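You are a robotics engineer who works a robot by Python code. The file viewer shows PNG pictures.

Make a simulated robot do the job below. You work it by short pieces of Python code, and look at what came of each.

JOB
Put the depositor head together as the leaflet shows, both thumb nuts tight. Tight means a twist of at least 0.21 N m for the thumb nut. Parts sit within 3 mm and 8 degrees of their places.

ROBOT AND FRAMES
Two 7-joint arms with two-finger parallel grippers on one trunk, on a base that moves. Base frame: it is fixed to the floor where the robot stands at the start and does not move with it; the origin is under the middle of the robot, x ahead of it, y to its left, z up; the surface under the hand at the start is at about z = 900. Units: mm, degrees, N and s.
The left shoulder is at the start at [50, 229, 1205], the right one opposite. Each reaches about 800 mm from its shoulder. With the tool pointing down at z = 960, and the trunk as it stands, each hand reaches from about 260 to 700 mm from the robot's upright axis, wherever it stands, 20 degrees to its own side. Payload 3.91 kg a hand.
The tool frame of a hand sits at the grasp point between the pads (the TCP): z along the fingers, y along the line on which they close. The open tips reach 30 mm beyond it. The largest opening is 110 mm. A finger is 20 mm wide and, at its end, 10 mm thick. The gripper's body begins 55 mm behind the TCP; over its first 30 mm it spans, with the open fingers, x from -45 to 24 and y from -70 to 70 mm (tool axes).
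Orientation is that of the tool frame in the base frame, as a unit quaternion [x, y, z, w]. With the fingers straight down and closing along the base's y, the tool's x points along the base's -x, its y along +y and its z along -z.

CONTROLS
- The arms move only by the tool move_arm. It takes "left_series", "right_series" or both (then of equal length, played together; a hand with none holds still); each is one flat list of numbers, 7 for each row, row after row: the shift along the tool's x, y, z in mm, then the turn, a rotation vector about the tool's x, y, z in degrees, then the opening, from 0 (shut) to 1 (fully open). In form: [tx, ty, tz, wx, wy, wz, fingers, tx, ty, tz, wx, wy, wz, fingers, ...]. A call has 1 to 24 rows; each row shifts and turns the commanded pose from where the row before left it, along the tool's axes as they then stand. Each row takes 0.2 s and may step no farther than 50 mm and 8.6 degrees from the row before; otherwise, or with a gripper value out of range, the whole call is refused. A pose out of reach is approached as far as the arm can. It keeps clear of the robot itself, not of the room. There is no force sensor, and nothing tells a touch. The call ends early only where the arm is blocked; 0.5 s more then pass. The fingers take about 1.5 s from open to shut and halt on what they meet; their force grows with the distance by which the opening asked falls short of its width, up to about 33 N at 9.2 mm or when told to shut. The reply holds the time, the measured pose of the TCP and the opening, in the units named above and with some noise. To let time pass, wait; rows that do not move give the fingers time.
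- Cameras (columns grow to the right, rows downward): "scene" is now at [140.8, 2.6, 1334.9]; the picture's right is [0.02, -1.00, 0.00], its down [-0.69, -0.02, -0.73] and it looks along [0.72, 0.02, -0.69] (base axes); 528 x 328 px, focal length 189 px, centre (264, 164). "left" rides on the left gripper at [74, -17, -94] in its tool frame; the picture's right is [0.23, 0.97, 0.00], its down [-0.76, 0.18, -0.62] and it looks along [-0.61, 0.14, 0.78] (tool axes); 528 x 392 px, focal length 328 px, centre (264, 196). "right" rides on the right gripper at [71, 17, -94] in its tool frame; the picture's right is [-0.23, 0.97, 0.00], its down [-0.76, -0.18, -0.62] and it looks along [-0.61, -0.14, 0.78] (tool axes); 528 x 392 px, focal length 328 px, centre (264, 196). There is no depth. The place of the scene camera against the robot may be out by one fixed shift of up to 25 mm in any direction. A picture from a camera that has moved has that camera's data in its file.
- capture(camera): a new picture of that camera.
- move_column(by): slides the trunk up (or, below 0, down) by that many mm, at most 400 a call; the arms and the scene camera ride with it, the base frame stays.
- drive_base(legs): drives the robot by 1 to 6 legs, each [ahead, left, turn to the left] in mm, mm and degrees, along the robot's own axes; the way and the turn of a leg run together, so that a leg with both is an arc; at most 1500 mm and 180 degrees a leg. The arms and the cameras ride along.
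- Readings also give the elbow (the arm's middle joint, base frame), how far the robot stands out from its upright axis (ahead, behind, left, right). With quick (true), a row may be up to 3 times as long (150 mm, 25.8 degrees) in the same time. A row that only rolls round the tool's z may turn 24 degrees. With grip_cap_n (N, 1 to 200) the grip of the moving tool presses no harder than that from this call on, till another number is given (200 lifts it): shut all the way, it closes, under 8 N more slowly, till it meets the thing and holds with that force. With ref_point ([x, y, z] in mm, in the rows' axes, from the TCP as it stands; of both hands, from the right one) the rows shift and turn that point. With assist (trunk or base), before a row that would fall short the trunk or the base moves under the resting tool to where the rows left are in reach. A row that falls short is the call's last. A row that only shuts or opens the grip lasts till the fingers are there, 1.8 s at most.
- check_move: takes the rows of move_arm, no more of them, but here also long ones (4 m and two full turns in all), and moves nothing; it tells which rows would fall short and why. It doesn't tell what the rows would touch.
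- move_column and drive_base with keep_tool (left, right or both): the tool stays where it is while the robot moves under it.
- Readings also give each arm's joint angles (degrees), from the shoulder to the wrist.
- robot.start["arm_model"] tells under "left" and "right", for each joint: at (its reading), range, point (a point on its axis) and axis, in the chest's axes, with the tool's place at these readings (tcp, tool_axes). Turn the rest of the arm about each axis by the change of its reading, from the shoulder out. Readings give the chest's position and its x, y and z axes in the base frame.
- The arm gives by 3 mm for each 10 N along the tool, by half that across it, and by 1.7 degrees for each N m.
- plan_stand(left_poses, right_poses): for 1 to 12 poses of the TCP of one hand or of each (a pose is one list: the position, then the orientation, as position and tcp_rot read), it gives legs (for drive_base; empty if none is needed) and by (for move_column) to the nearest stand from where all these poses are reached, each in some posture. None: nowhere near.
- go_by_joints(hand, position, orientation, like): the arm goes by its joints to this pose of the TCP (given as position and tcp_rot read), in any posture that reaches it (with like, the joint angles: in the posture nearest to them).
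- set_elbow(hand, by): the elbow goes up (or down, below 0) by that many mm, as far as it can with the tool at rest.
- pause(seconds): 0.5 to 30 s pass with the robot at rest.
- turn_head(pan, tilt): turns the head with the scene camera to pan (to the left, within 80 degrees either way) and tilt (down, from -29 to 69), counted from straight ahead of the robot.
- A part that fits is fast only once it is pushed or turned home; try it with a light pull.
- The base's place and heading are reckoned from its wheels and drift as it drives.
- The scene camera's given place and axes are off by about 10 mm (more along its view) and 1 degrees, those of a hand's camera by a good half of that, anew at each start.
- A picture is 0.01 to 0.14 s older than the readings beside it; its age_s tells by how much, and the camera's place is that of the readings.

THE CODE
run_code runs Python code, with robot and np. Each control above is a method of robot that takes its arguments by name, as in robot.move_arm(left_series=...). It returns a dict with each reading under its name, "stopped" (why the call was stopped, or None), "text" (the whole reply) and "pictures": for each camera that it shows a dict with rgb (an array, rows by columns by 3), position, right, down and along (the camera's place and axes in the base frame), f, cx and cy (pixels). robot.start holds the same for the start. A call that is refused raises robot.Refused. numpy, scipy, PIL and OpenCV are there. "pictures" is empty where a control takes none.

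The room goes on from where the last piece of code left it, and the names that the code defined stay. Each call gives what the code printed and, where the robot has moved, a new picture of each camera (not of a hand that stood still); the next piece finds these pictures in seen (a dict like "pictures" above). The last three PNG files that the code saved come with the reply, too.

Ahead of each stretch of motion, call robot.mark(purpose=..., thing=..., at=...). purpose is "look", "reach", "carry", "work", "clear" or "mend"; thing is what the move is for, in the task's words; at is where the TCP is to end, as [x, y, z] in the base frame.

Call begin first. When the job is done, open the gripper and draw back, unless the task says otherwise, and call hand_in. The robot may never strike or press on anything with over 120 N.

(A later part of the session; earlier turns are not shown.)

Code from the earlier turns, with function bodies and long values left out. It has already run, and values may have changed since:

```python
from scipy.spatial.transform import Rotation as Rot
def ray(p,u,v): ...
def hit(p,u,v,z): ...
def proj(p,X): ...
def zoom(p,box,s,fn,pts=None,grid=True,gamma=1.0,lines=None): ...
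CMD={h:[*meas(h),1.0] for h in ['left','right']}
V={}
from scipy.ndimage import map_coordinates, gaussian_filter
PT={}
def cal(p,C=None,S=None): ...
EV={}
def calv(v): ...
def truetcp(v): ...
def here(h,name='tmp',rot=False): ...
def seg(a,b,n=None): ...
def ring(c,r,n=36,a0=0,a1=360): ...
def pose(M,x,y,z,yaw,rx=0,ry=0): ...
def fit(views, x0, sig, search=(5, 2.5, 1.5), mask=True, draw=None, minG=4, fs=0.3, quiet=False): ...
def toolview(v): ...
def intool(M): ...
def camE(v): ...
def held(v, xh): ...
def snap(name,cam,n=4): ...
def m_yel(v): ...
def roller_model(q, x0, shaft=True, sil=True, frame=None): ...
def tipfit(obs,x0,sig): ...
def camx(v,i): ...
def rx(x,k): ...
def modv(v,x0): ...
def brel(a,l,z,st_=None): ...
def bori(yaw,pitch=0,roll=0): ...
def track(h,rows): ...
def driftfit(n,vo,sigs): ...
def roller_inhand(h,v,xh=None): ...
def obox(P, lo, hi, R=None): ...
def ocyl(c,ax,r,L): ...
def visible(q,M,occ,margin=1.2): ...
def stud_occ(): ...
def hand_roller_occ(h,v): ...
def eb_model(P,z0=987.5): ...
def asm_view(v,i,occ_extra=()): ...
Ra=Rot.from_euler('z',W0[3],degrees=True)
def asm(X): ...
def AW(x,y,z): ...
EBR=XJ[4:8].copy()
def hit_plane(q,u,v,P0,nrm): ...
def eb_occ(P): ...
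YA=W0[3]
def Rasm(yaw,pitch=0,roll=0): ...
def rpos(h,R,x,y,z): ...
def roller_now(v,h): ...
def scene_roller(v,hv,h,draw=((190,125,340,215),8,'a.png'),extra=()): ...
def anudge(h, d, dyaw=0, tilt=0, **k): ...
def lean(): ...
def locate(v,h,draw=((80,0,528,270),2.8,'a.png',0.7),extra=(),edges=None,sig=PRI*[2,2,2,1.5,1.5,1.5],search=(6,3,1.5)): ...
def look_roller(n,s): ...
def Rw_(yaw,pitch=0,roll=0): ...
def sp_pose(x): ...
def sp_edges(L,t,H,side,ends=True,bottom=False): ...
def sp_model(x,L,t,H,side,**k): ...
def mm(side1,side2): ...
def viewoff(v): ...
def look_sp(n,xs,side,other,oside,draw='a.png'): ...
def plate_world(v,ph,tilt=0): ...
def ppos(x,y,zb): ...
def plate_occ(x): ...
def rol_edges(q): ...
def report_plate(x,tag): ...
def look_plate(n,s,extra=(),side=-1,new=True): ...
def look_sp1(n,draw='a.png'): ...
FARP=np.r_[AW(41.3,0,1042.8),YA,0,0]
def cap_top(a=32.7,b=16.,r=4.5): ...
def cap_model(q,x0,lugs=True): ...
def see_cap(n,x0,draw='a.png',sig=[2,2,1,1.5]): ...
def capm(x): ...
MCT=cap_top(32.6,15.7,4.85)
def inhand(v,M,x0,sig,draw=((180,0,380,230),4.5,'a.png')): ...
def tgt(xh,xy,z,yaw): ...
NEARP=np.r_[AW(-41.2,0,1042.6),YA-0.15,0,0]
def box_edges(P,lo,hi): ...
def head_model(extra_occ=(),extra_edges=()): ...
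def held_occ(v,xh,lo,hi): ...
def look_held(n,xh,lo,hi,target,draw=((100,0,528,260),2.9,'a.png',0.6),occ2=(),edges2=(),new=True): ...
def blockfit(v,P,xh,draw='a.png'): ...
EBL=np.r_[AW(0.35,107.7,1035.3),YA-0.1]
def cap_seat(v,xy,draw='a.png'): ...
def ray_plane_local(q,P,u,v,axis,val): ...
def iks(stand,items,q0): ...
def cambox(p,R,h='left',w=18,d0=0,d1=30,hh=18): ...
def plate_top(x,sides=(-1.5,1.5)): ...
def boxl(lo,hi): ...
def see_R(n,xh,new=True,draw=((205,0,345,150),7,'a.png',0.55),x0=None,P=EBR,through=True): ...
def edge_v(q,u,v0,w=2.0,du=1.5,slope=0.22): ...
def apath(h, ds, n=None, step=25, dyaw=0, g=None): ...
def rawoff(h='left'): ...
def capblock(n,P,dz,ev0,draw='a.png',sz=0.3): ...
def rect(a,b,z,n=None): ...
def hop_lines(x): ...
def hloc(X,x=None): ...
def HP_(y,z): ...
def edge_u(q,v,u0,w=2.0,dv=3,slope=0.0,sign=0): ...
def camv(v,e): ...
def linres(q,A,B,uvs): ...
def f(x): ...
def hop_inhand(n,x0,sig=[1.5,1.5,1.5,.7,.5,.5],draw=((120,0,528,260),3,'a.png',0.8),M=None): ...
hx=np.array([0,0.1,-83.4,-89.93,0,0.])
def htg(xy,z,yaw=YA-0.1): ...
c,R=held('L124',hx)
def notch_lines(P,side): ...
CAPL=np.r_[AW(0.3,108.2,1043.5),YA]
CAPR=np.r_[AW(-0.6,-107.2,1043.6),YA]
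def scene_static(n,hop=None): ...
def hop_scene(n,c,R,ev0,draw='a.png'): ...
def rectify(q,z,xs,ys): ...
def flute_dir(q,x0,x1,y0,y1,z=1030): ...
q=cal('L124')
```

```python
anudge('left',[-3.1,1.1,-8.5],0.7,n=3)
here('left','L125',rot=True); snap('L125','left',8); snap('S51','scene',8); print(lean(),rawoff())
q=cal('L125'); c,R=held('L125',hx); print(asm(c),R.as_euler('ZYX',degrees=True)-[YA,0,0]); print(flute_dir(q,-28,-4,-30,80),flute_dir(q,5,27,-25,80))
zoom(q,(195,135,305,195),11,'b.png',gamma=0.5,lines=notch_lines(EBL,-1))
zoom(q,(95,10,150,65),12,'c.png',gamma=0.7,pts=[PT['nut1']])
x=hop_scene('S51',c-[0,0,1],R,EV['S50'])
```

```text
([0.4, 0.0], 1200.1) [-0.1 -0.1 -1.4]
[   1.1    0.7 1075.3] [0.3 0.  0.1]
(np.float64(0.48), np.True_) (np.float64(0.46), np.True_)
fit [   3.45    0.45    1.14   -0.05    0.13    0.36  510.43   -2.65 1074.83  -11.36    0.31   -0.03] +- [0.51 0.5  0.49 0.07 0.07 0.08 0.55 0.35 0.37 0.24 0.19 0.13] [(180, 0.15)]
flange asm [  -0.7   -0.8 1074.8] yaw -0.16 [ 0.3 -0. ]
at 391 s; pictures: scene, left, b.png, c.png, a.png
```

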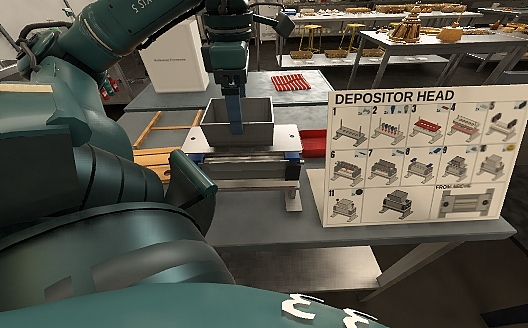

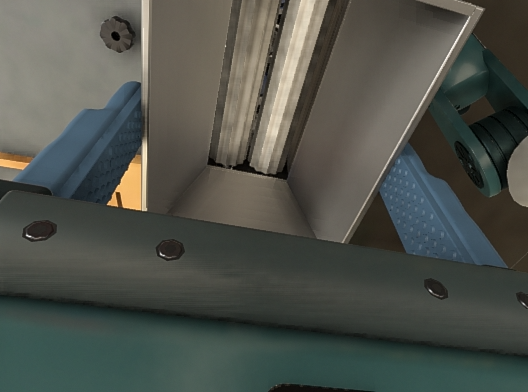

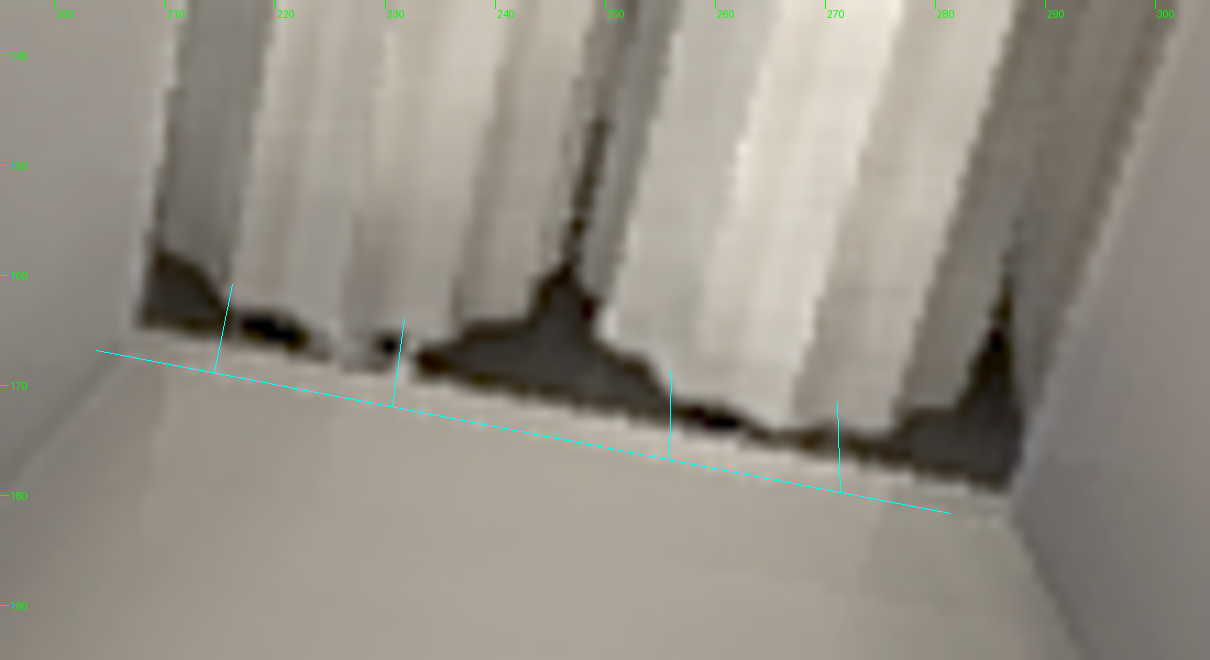

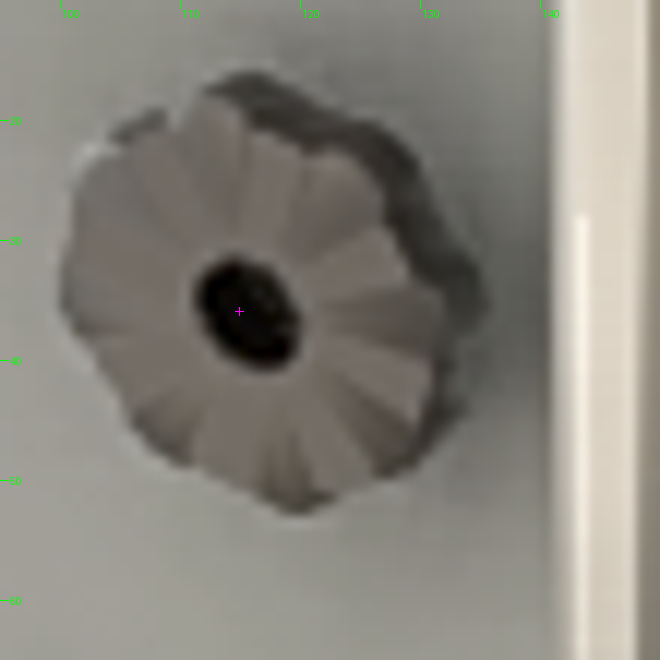

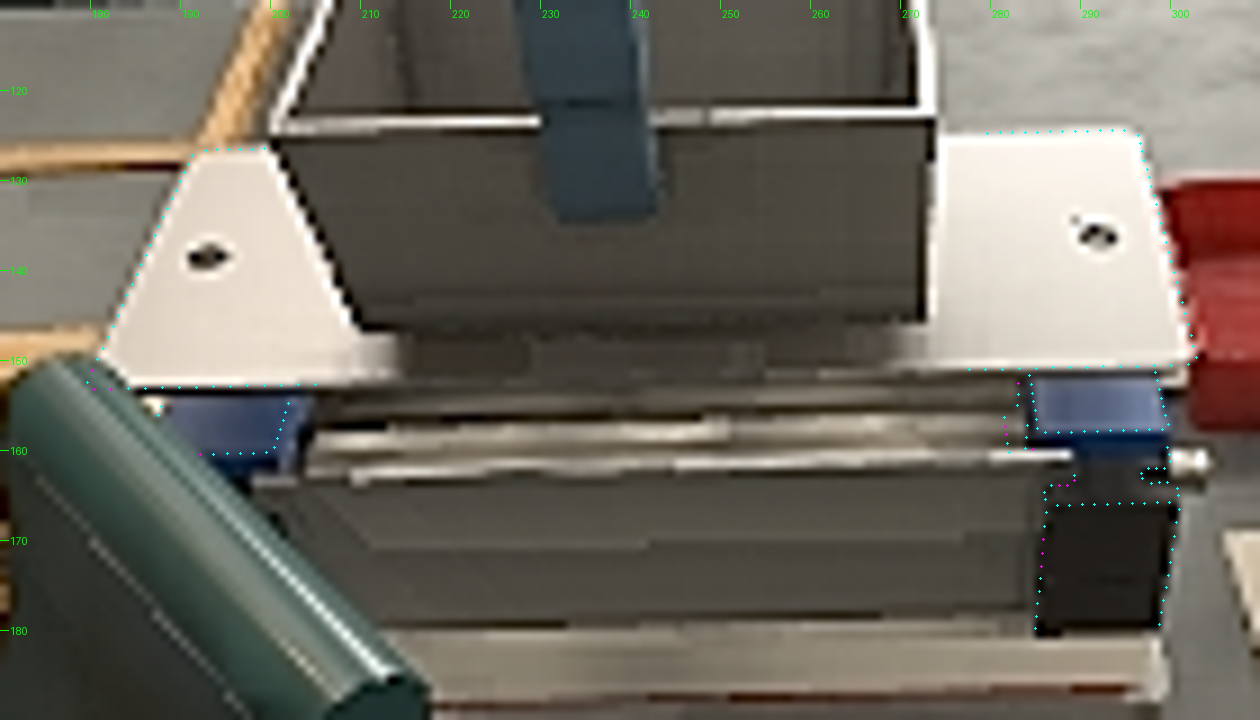

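```python
for uv in [(207.2,164.3),(286.6,179.8),(210.8,136),(299.8,140.5)]: print(uv,asm(hit(q,*uv,c[2]+1)).round(2))
for v,u0,sl in[(20,228,-0.14),(80,219,-0.14),(140,210.3,-0.14)]:
    u=edge_u(q,v,u0,3,4,sl); print('far',v,round(u,1),asm(hit(q,u,v,c[2]+1)).round(2))
for v,u0,sl in[(30,338.5,-0.35),(80,321,-0.35),(140,300,-0.35)]:
    u=edge_u(q,v,u0,3,4,sl); print('near',v,round(u,1),asm(hit(q,u,v,c[2]+1)).round(2))
for u,v0 in[(211,165.3),(245,171.8),(282,178.9)]:
    v,_=edge_v(q,u,v0,1.5,1.5,0.19); print('end',u,round(v,2),asm(hit(q,u,v,c[2])).round(2))
qs=calv('S51')
for z in(1075,1077):
    print([asm(hit(qs,*uv,z)).round(1).tolist() for uv in[(193.1,138.4),(291.9,136.2)]])
```

```text
(207.2, 164.3) [  29.1   60.1 1076.3]
(286.6, 179.8) [ -25.9   60.3 1076.3]
(210.8, 136) [  29.5   38.4 1076.3]
(299.8, 140.5) [ -25.6   28.7 1076.3]
far 20 229.6 [  28.9  -28.6 1076.3]
far 80 220.4 [  28.9    2.2 1076.3]
far 140 211.1 [  29.    41.2 1076.3]
near 30 339.0 [ -25.9  -36.9 1076.3]
near 80 321.7 [ -26.   -10.7 1076.3]
near 140 300.6 [ -26.    28.2 1076.3]
end 211 165.45 [  26.6   61.1 1075.3]
end 245 171.85 [   3.3   61.  1075.3]
end 282 178.95 [ -22.8   61.  1075.3]
[[4.8, 108.5, 1075.0], [2.7, -107.5, 1075.0]]
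[[2.0, 107.2, 1077.0], [-0.0, -107.0, 1077.0]]
at 391 s; pictures: none, as the robot has not moved
```

```python
apath('left',[[-0.9,0.3,-1.2],[-0.9,0.3,-3.5],[-0.9,0.3,-6],[-0.9,0.3,-8.7]],dyaw=0.25)
here('left','L126',rot=True); snap('L126','left',8); snap('S52','scene',8); print(lean(),rawoff())
q=cal('L126'); c,R=held('L126',hx); print(asm(c),R.as_euler('ZYX',degrees=True)-[YA,0,0])
hx2=hop_inhand('L126',hx,sig=[1.5,1.5,1.5,.7,.5,.5],draw=((120,0,528,260),3,'d.png',0.8))
zoom(calv('S52'),(170,110,310,190),9,'a.png',gamma=0.9)
```

```text
([0.4, -0.1], 1200.1) [ 0.5  0.1 -1.3]
[  -0.4    0.9 1066.5] [0.8 0.  0.2]
fit [ -0.67   0.05 -83.18 -90.02  -0.32   0.02] +- [0.15 0.41 0.18 0.06 0.12 0.48] [(54, 0.17)]
at 392 s; pictures: scene, left, d.png, a.png
```

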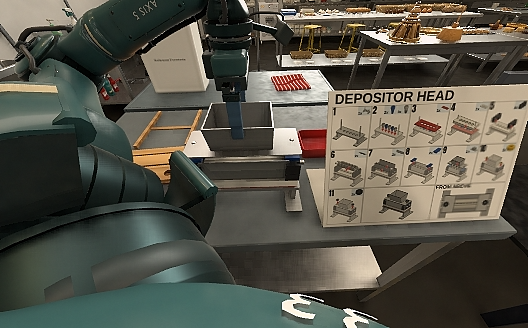

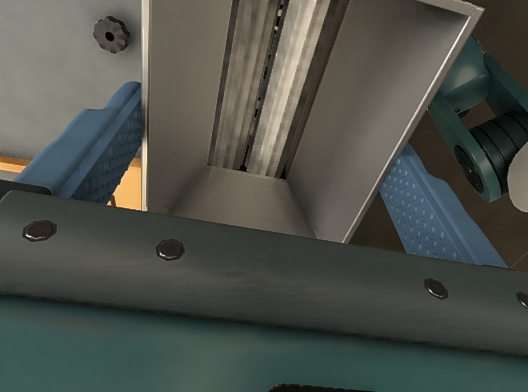

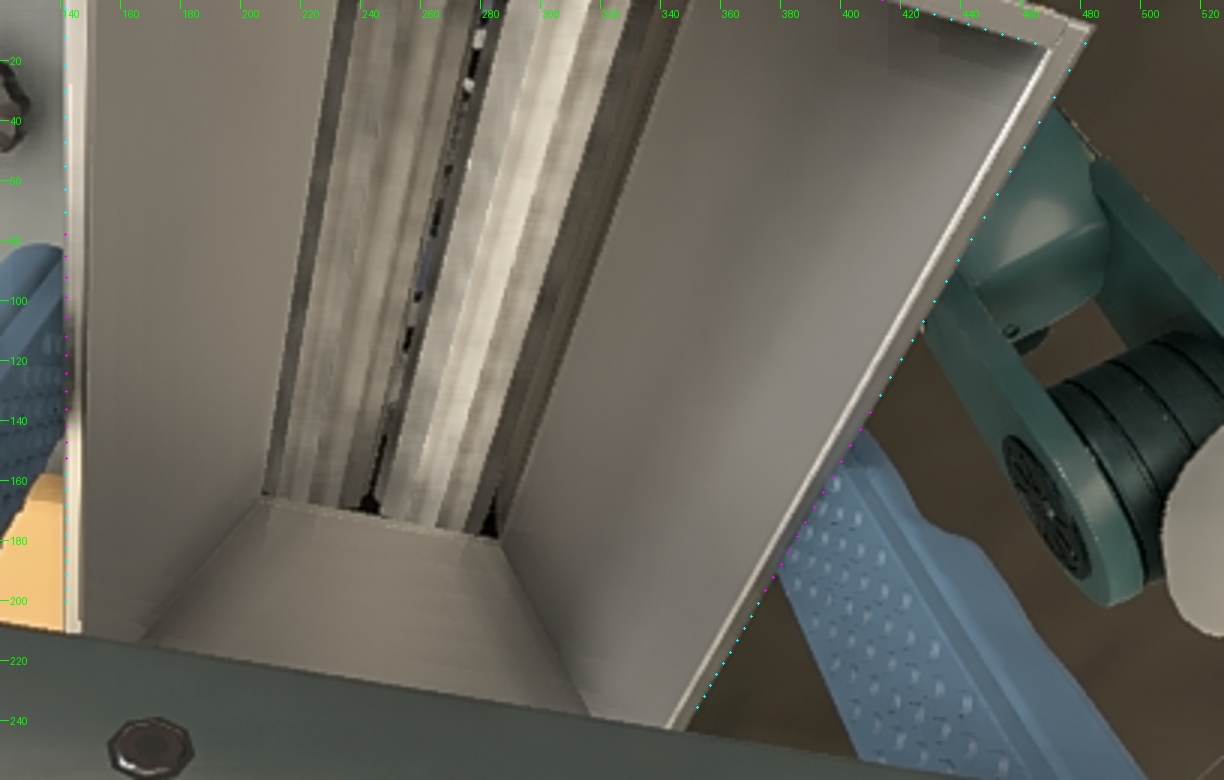

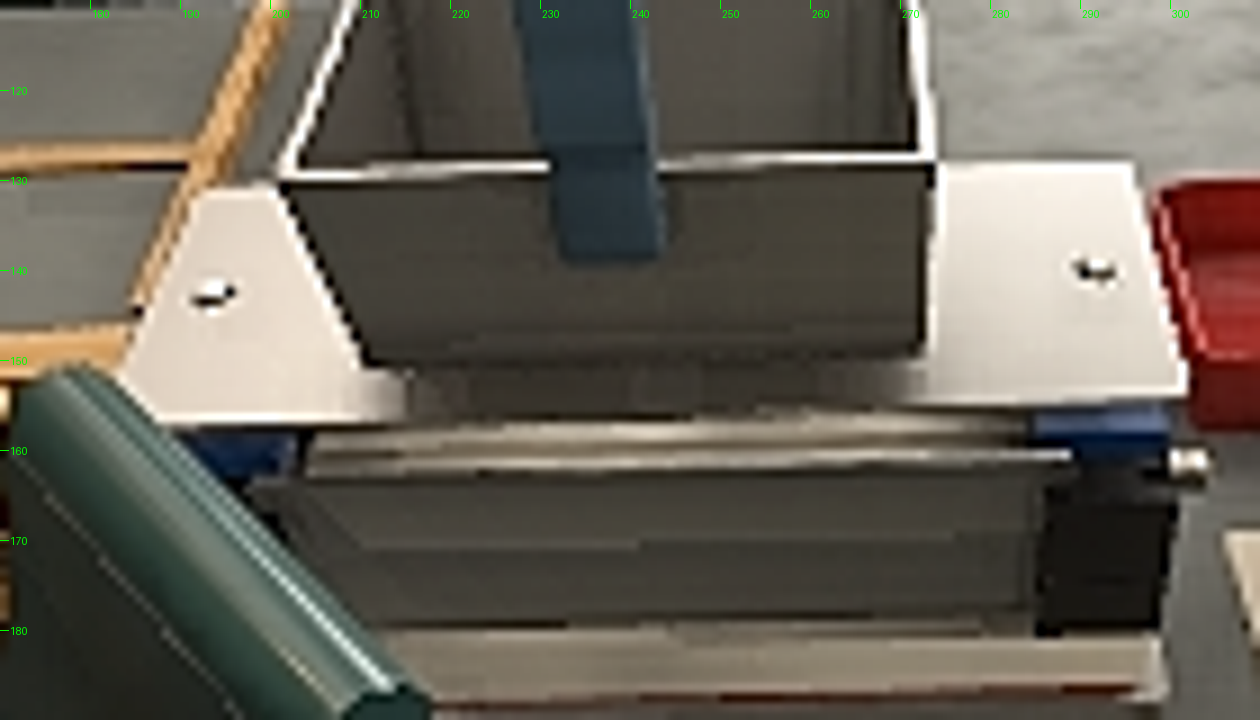

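```python
apath('left',[[0.2,0,-2.5],[0.3,0,-6],[0.3,0,-10]],dyaw=-0.1)
here('left','t_',rot=True); ro=rawoff(); print(ro,lean(),held('t_',hx)[0][2])
if ro[2]>-3:
    apath('left',[[0,0,-4],[0,0,-8],[0,0,-11],[0,0,-13]])
here('left','L127',rot=True); snap('L127','left',8); snap('S53','scene',8); print(lean(),rawoff())
q=cal('L127'); c,R=held('L127',hx); print(asm(c),R.as_euler('ZYX',degrees=True)-[YA,0,0])
hx2=hop_inhand('L127',hx,sig=[1.5,1.5,1.5,.7,.5,.5],draw=((120,0,528,260),3,'d.png',0.8))
zoom(calv('S53'),(170,110,310,190),9,'a.png',gamma=0.9)
```

```text
[ 1.  -0.4 -0.3] ([0.4, -0.1], 1200.1) 1055.5070448928004
([-0.7, 0.3], 1200.1) [ 1.5 -0.3 -5.8]
[  -0.7    1.  1048. ] [ 0.8 -0.2  0. ]
fit [ -0.47   0.05 -83.2  -90.09  -0.12   0.02] +- [0.15 0.41 0.18 0.06 0.12 0.48] [(55, 0.11)]
at 394 s; pictures: scene, left, d.png, a.png
```

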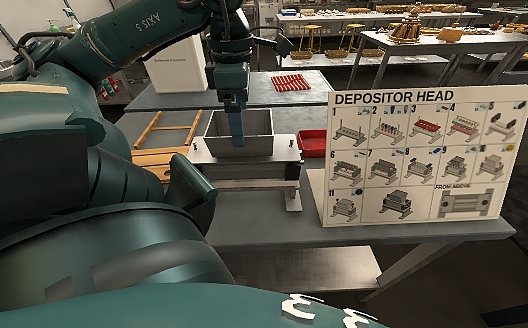

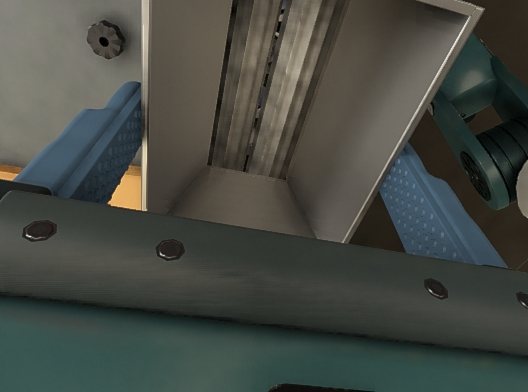

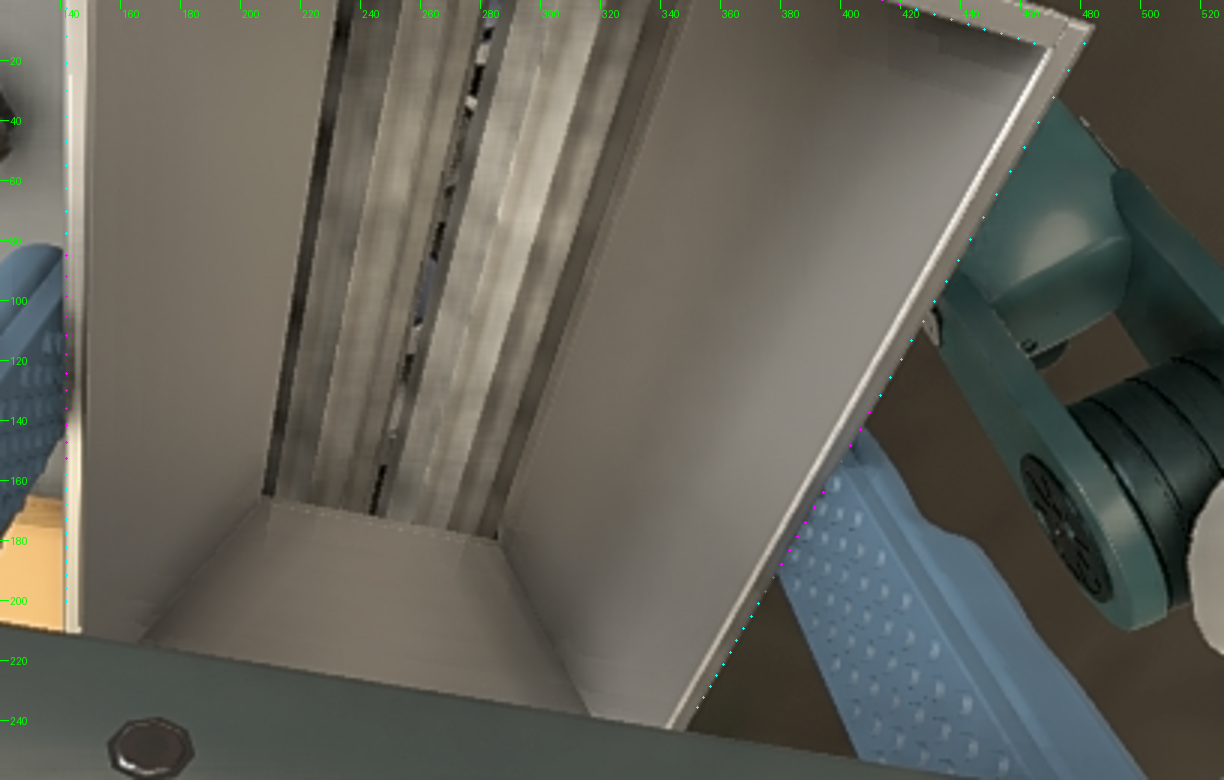

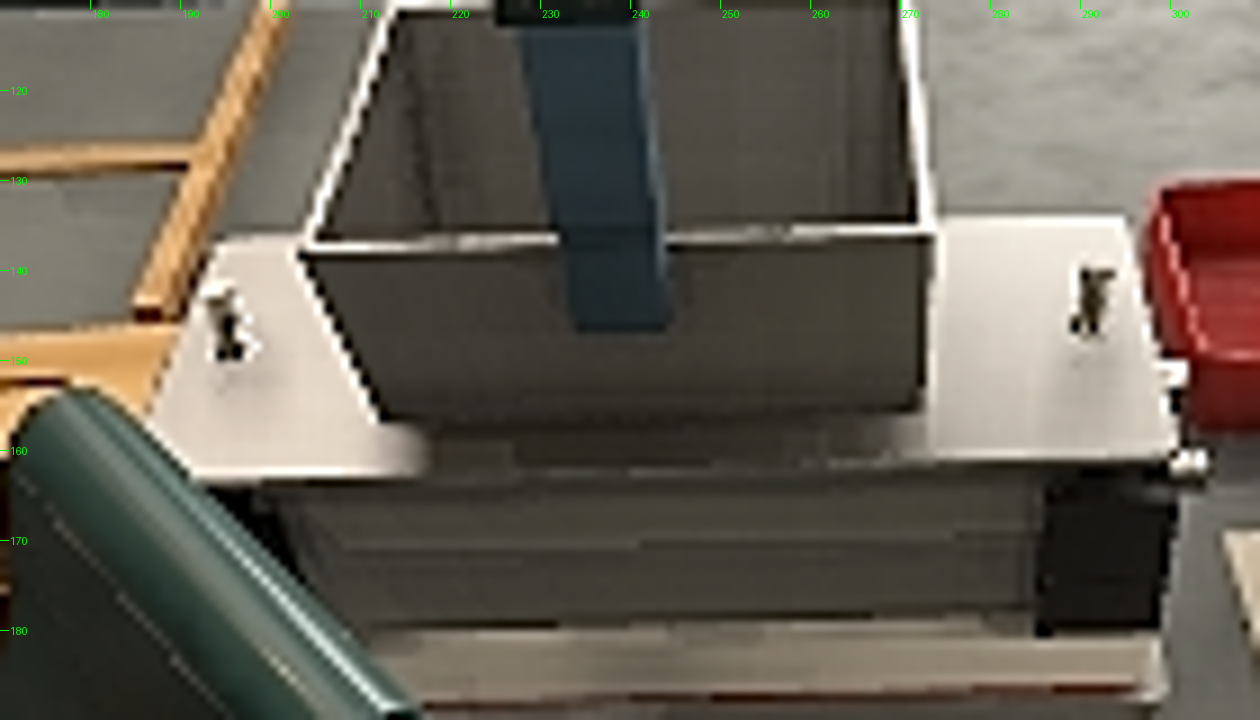

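```python
def hop_scene2(n,z0,ev0,draw='a.png',xy=(0.3,0.5)):
    c=AW(*xy,z0); R=Rot.from_euler('z',YA,degrees=True)
    occ=[obox(c,[-47.5,-122.5,0],[47.5,122.5,3],R),obox(c,[-31,-64.8,0],[31,64.8,69],R)]
    M=scene_static(n,occ)
    F=np.concatenate([seg([-47.5,-122,3],[-47.5,-70,3],14),seg([-47.5,70,3],[-47.5,112,3],12),seg([-47,-122.5,3],[47,-122.5,3],24),seg([-20,122.5,3],[47,122.5,3],18),seg([47.5,-121,3],[47.5,-82,3],12),seg([47.5,103,3],[47.5,121,3],6)])
    x0=np.r_[ev0,c,YA,0,0]
    x=fit([(camE(n),lambda x:np.concatenate([M,pose(F,*x[6:])]))],x0,[.7,.7,.7,.1,.1,.1,.4,.4,4,.2,.5,.3],search=(2,1.5,1),minG=3,draw={0:((170,120,310,195),9,draw,0.8)})
    EV[n]=x[:6]; print('flange asm',asm(x[6:9]).round(2),'yaw',round(x[9]-YA,2),x[10:].round(2)); return x
x=hop_scene2('S53',1046,EV['S51'])
x=hop_scene2('S52',1065,EV['S51'],'d.png')
zoom(calv('S53'),(270,130,310,185),16,'b.png',gamma=0.55)
zoom(calv('S48'),(270,130,310,185),16,'c.png',gamma=0.55)
```

```text
fit [   3.31    0.18    1.84   -0.06    0.12    0.34  511.19   -2.   1046.93  -11.22    0.17   -0.4 ] +- [0.52 0.51 0.58 0.07 0.07 0.09 0.36 0.29 0.55 0.17 0.19 0.21] [(120, 0.17)]
flange asm [  -0.1   -0.  1046.9] yaw -0.02 [ 0.2 -0.4]
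fit [   3.35    0.31    1.65   -0.05    0.13    0.33  511.2    -1.98 1063.8   -11.2    -0.05   -0.08] +- [0.51 0.5  0.57 0.07 0.07 0.09 0.35 0.27 0.44 0.17 0.18 0.21] [(156, 0.11)]
flange asm [  -0.1    0.  1063.8] yaw -0.0 [-0.1 -0.1]
at 394 s; pictures: d.png, b.png, c.png
```

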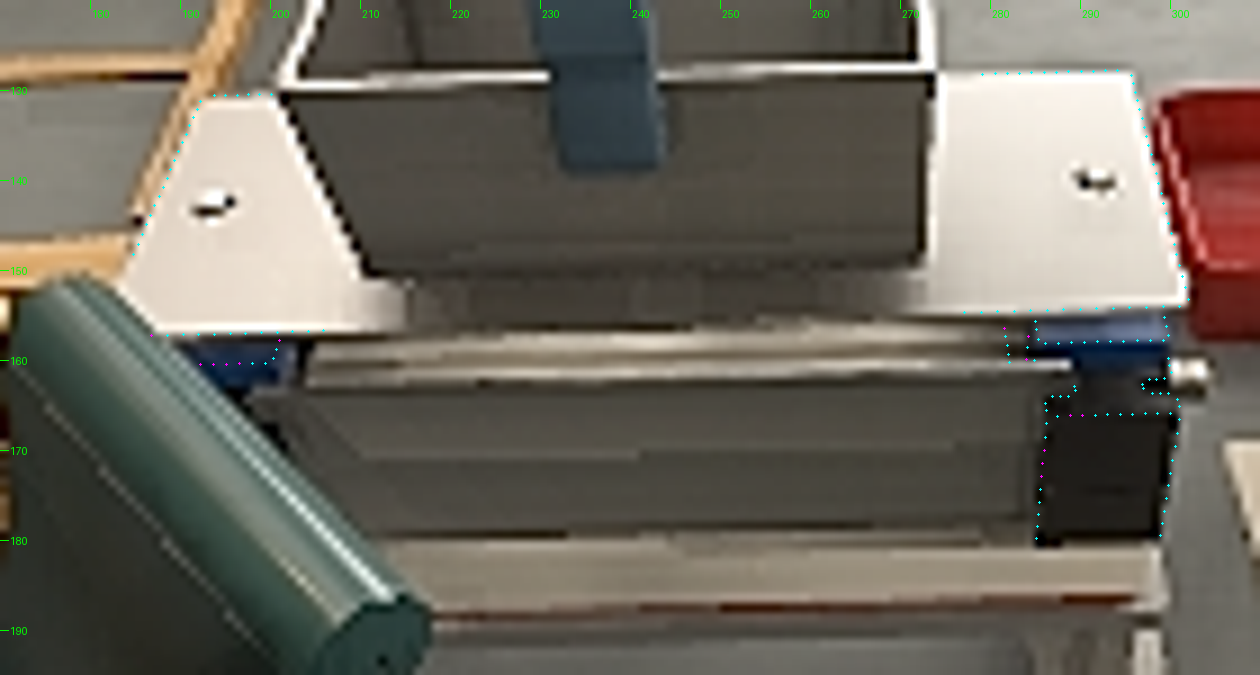

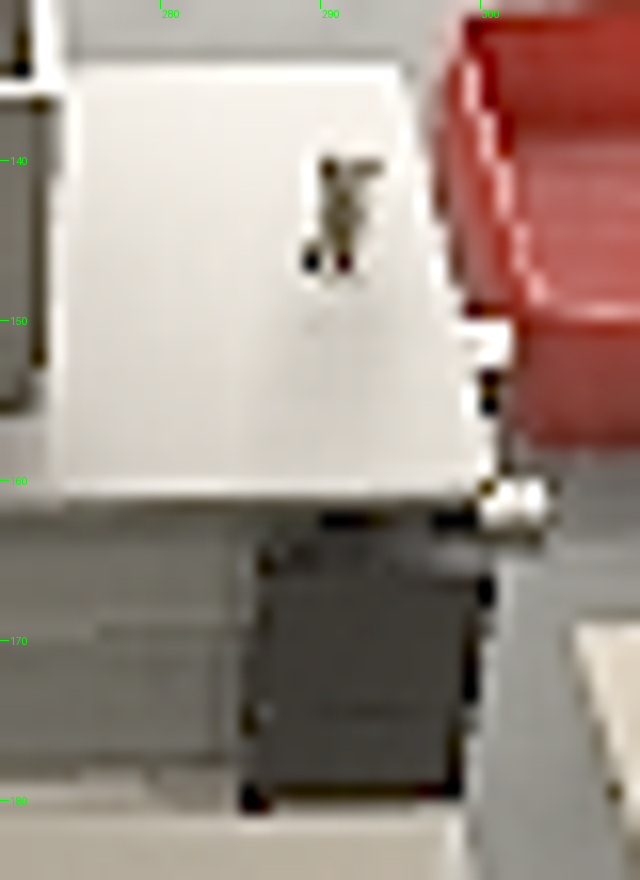

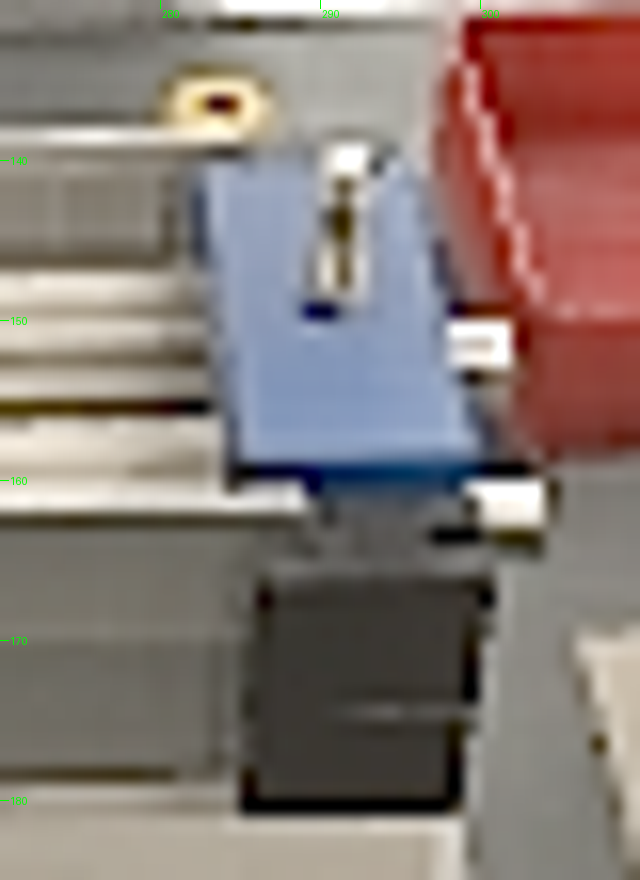

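```python
best=[]
for k,v in V.items():
    if v.get('cam') in('left','right') and k[0] in 'LR' and k[1:].isdigit():
        try: q=calv(k)
        except Exception: continue
        for s in('sLtop','sRtop'):
            X=np.r_[PT[s][:2],1046]; dz=(X-q['position'])@q['along']; u,v_=proj(q,X)
            if 30<dz<230 and 20<u<510 and 15<v_<190:
                d=X-q['position']; best.append((k,s,int(dz),int(u),int(v_),int(np.degrees(np.arctan2(np.hypot(*d[:2]),-d[2])))))
print(best)
```

```text
[('L6', 'sRtop', 108, 301, 67, 19), ('L7', 'sRtop', 61, 332, 173, 36), ('L8', 'sRtop', 60, 336, 174, 37), ('L48', 'sLtop', 187, 268, 87, 20), ('L49', 'sLtop', 181, 272, 95, 22), ('L50', 'sLtop', 172, 271, 99, 22), ('L51', 'sLtop', 115, 271, 180, 36), ('L52', 'sLtop', 112, 270, 186, 37), ('L56', 'sRtop', 163, 281, 42, 38), ('L57', 'sRtop', 158, 283, 52, 40), ('L58', 'sRtop', 155, 280, 67, 42), ('R58', 'sLtop', 211, 470, 53, 33), ('L98', 'sLtop', 167, 266, 99, 22), ('L99', 'sLtop', 162, 270, 109, 24), ('L100', 'sLtop', 154, 272, 118, 25), ('L101', 'sLtop', 144, 273, 131, 28), ('L102', 'sLtop', 144, 273, 131, 28), ('L103', 'sLtop', 144, 270, 134, 28), ('L104', 'sLtop', 138, 271, 143, 30), ('L105', 'sLtop', 138, 271, 143, 30), ('L106', 'sLtop', 138, 271, 141, 29), ('L107', 'sLtop', 137, 271, 141, 29), ('L108', 'sLtop', 135, 272, 139, 29), ('L112', 'sRtop', 173, 267, 98, 22), ('L113', 'sRtop', 164, 269, 104, 23), ('L114', 'sRtop', 156, 270, 115, 25), ('L115', 'sRtop', 148, 271, 125, 27), ('L116', 'sRtop', 145, 271, 128, 27), ('L117', 'sRtop', 146, 272, 130, 28), ('L118', 'sRtop', 138, 271, 138, 29), ('L119', 'sRtop', 137, 271, 142, 30), ('L120', 'sRtop', 137, 273, 141, 30)]
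at 394 s; pictures: none, as the robot has not moved
```

```python
def studpic(n,s,fn,half=(45,75),sc=7):
    q=calv(n); u,v=proj(q,np.r_[PT[s][:2],1050]).astype(int)
    zoom(q,(u-half[0],max(v-half[1],0),u+half[0],v+half[1]),sc,fn,gamma=0.8,pts=[np.r_[PT[s][:2],z] for z in(1035.7,1043,1046,1068.4)])
studpic('L7','sRtop','a.png'); studpic('L6','sRtop','b.png',(35,50),10); studpic('R58','sLtop','c.png',(30,35),14)
```

```text
at 394 s; pictures: a.png, b.png, c.png
```

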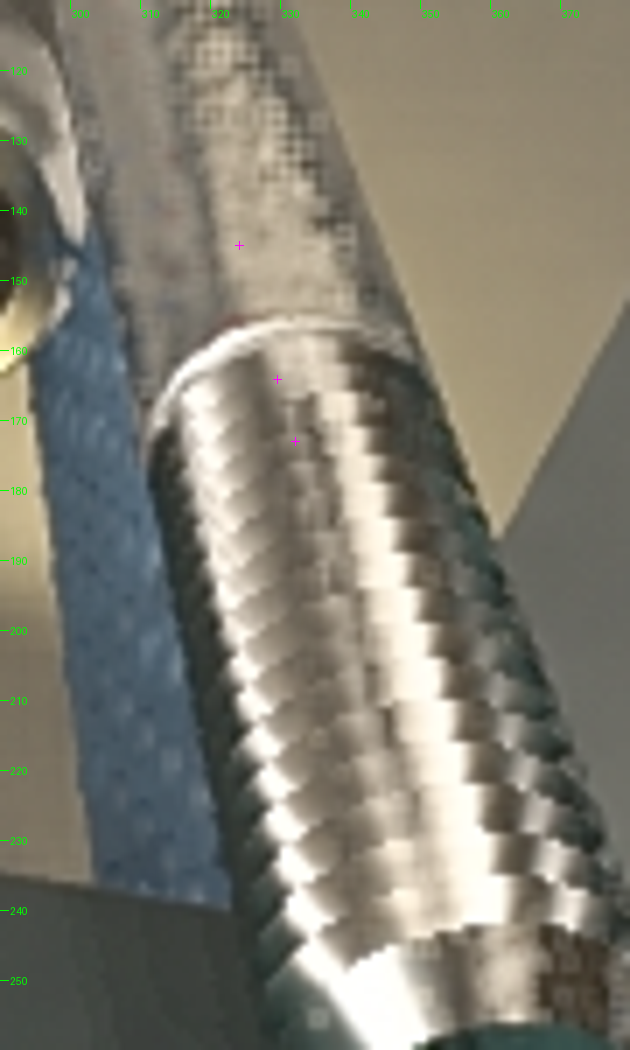

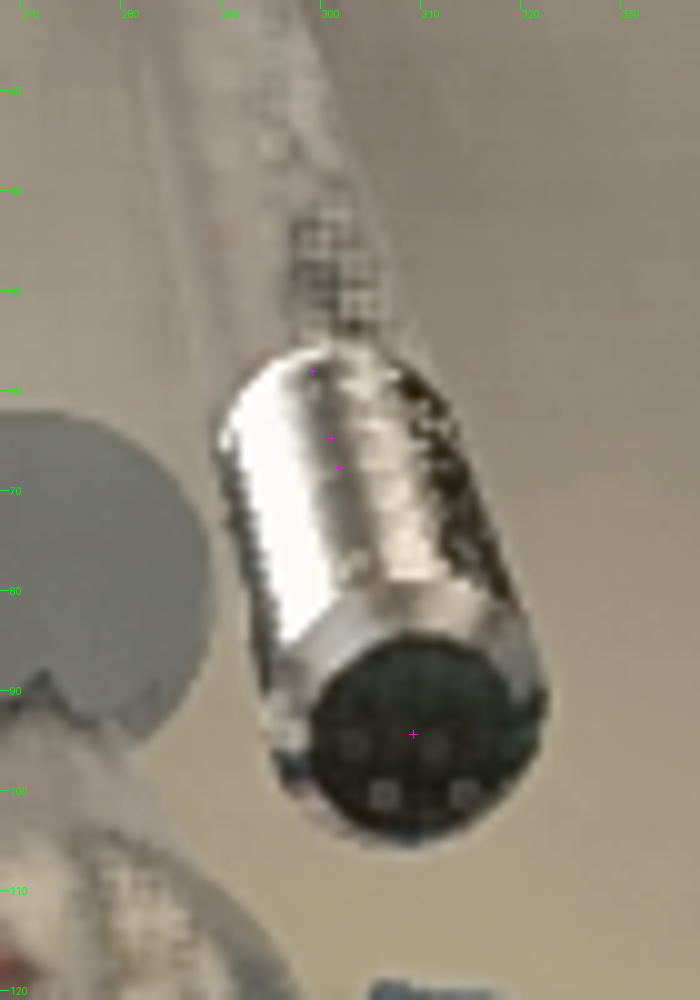

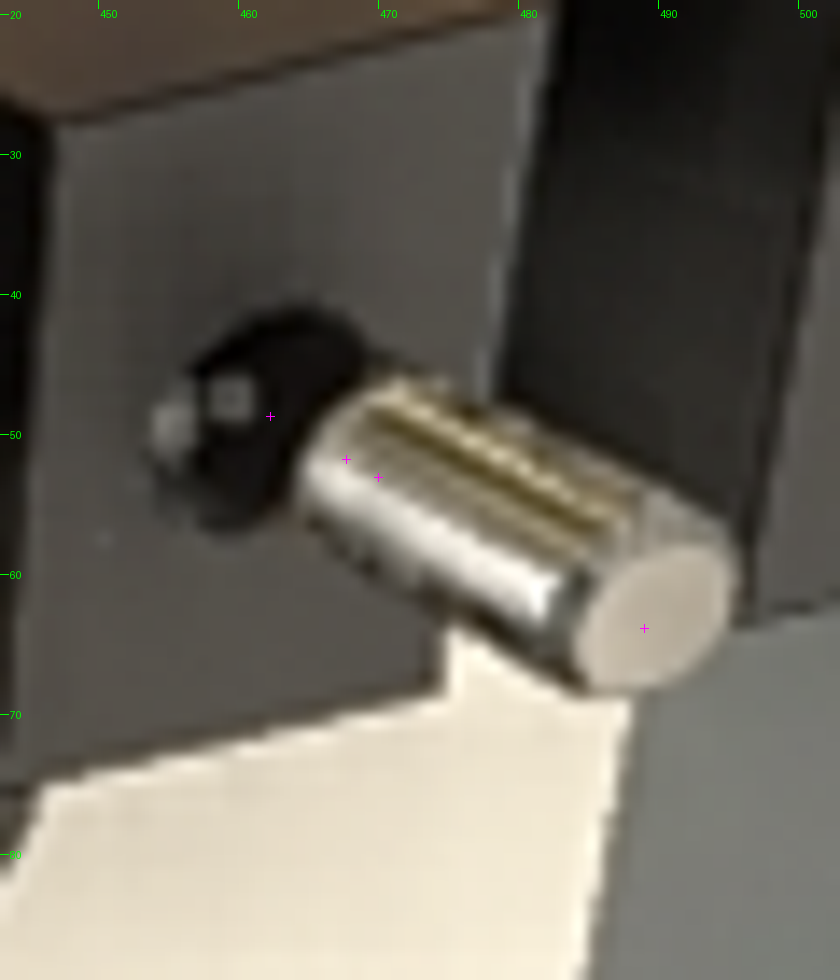

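```python
robot.mark(purpose='work',thing='hopper',at=[float(v) for v in CMD['left'][0]+[0,0,-2]])
apath('left',[[0.2,-0.1,2.8],[0.5,-0.3,5.0]],dyaw=-0.25)
here('left','L128',rot=True); print(lean(),rawoff()); c,R=held('L128',hx); print(asm(c),R.as_euler('ZYX',degrees=True)-[YA,0,0])
apath('left',[[0,0,-2],[0,0,-4]])
here('left','L129',rot=True); snap('L129','left',6); snap('S54','scene',8); print(lean(),rawoff()); c,R=held('L129',hx); print(asm(c),R.as_euler('ZYX',degrees=True)-[YA,0,0])
x=hop_scene2('S54',1045,EV['S53'])
```

```text
([0.2, -0.1], 1201.2) [ 0.3 -0.2 -2. ]
[   0.2    0.6 1049.3] [ 0.5  0.3 -0. ]
([-0.6, 0.2], 1201.0) [ 0.9 -0.2 -5.9]
[   0.1    0.5 1049.1] [ 0.5  0.  -0.1]
fit [   3.24    0.1     2.35   -0.1     0.12    0.3   511.25   -2.09 1046.57  -11.27    0.21   -0.38] +- [0.52 0.52 0.59 0.07 0.07 0.09 0.35 0.29 0.56 0.17 0.19 0.21] [(121, 0.18)]
flange asm [  -0.    -0.1 1046.6] yaw -0.07 [ 0.2 -0.4]
at 395 s; pictures: scene, a.png
```

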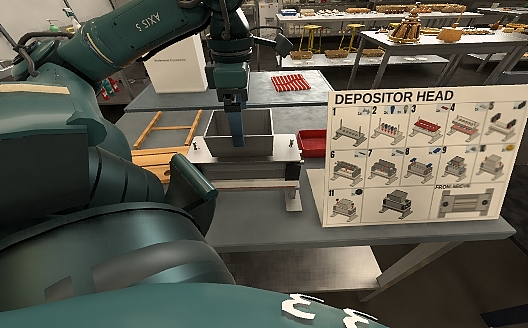

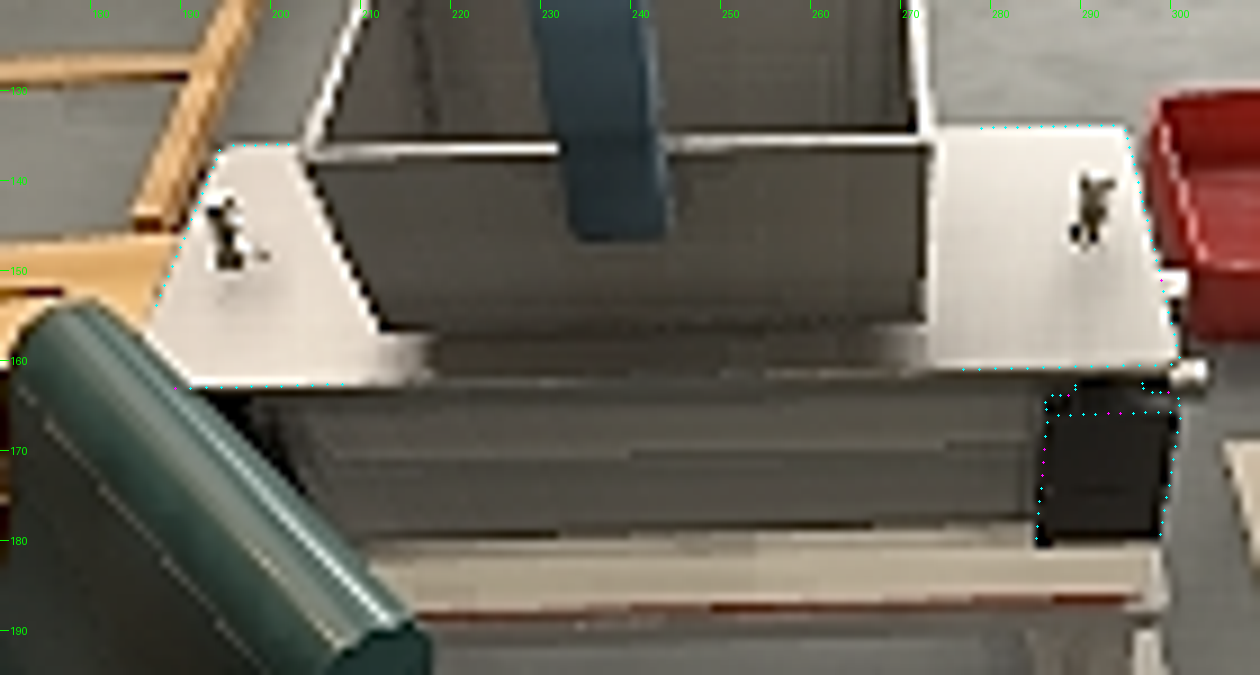

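```python
def stud_over_cap(n,P,s,draw):
    q=toolview(n); p,R=truetcp(n); F=np.diag([-1.,1,-1])
    c0=F@R.inv().apply(P[:3]-p); t0=F@R.inv().apply(PT[s]-p)
    MC=np.concatenate([MCT[np.linalg.norm(MCT[:,0,:2],axis=1)>8],ring([0,0,0],4.85,14,110,250),seg([-33,-16,-8],[-33,16,-8],12)])
    x=fit([(q,lambda x:intool(pose(MC,*x,)))],np.r_[c0,0,0,0],[2,2,2,1,.15,.15],search=(5,2.5,1.5),minG=2,draw={0:((200,20,360,210),5.5,draw,0.7)})
    return x
xa=stud_over_cap('L120',CAPR,'sRtop','a.png')
q=toolview('L120'); F=np.array([-1,1,-1.])
def over(q,x,uv):
    o=q['position']*F; d=ray(q,*uv)*F
    return [(h,((o+d*(x[2]+h-o[2])/d[2])[:2]-x[:2]).round(2).tolist()) for h in(22,23,24,25,26)]
zoom(V['L120'],(250,115,295,185),14,'b.png'); zoom(V['L108'],(250,115,295,185),14,'c.png')
```

```text
fit [ -2.46  -0.55 -23.81  -0.     0.03   0.14] +- [0.1  0.05 0.22 0.11 0.15 0.14] [(78, 0.23)]
at 395 s; pictures: a.png, b.png, c.png
```

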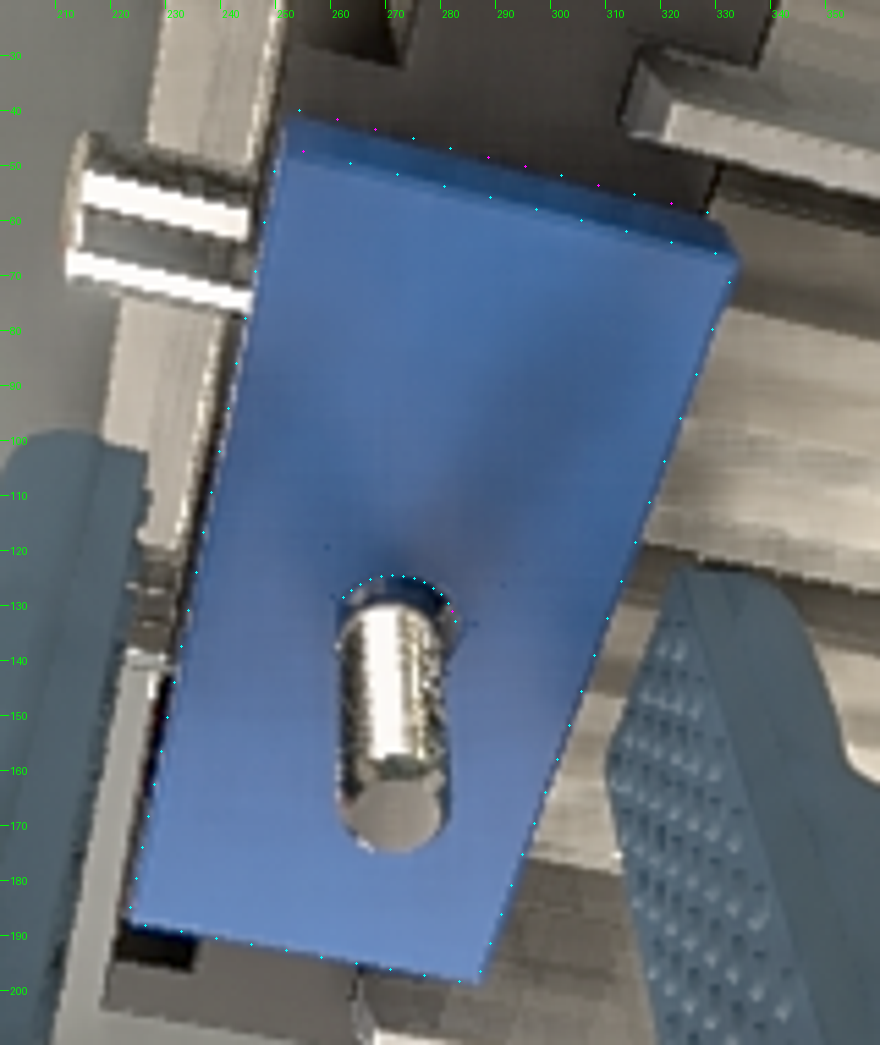

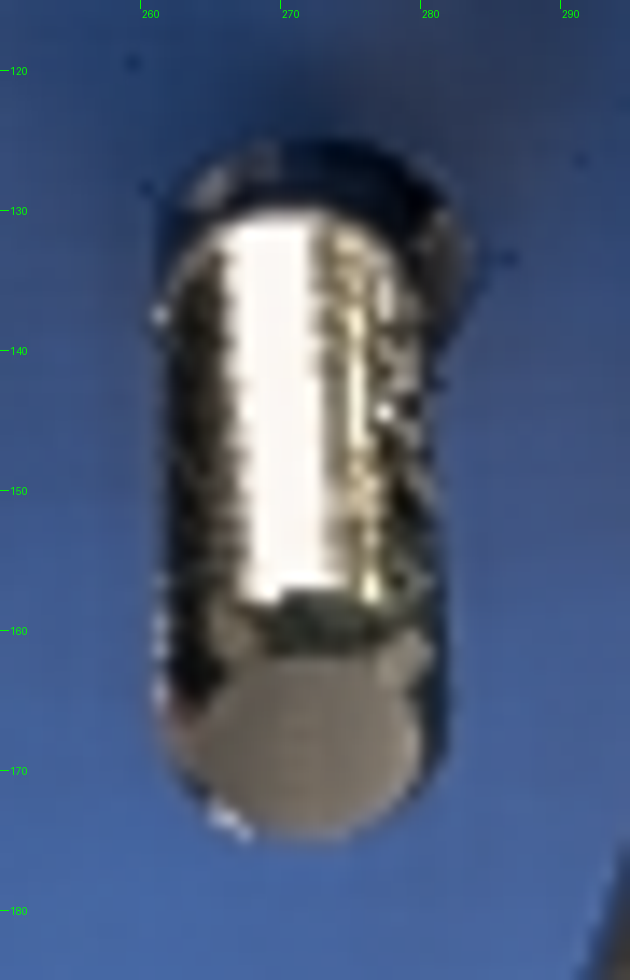

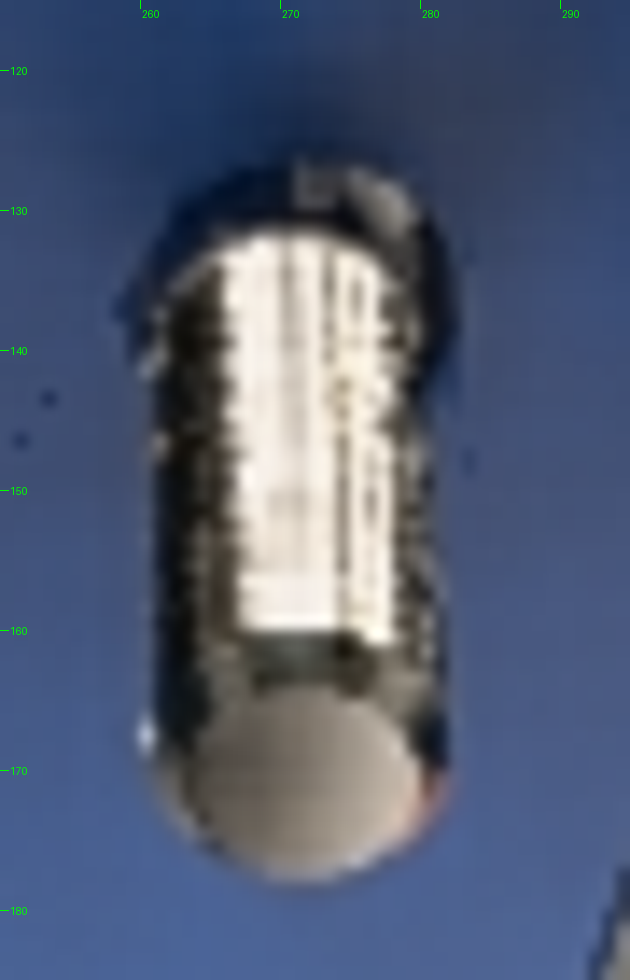

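```python
print(over(q,xa,(271.5,168.3)))
o=q['position']*F
for h in(0,1,2,3,4):
    d=ray(q,270.3,129.8)*F; print('thread end near edge',h,((o+d*(xa[2]+h-o[2])/d[2])[:2]-xa[:2]).round(2))
for uv,h in(((261.2,138),3),((279.6,138),3),((261.3,160),22),((281.7,162),22)):
    d=ray(q,*uv)*F; print(uv,((o+d*(xa[2]+h-o[2])/d[2])[:2]-xa[:2]).round(2))
xb=stud_over_cap('L108',CAPL,'sLtop','a.png'); q8=toolview('L108'); print(over(q8,xb,(271.4,170.8)))
# widths of thread and shank in the close-up
q7=calv('L7'); zoom(q7,(295,125,365,195),13,'b.png',gamma=1.3)
```

```text
[(22, [1.98, -0.0]), (23, [1.32, -0.19]), (24, [0.66, -0.37]), (25, [-0.0, -0.56]), (26, [-0.66, -0.74])]
thread end near edge 0 [-2.3 -1.1]
thread end near edge 1 [-2.8 -1.3]
thread end near edge 2 [-3.3 -1.4]
thread end near edge 3 [-3.8 -1.6]
thread end near edge 4 [-4.3 -1.7]
(261.2, 138) [ 0.7 -4.3]
(279.6, 138) [-1.   3.1]
(261.3, 160) [-0.8 -4.5]
(281.7, 162) [-1.6  3. ]
fit [ -3.31  -1.06 -20.39   0.41   0.05   0.13] +- [0.09 0.05 0.21 0.12 0.15 0.14] [(77, 0.26)]
[(22, [1.65, 0.11]), (23, [0.98, -0.08]), (24, [0.31, -0.27]), (25, [-0.36, -0.46]), (26, [-1.03, -0.64])]
at 395 s; pictures: a.png, b.png
```

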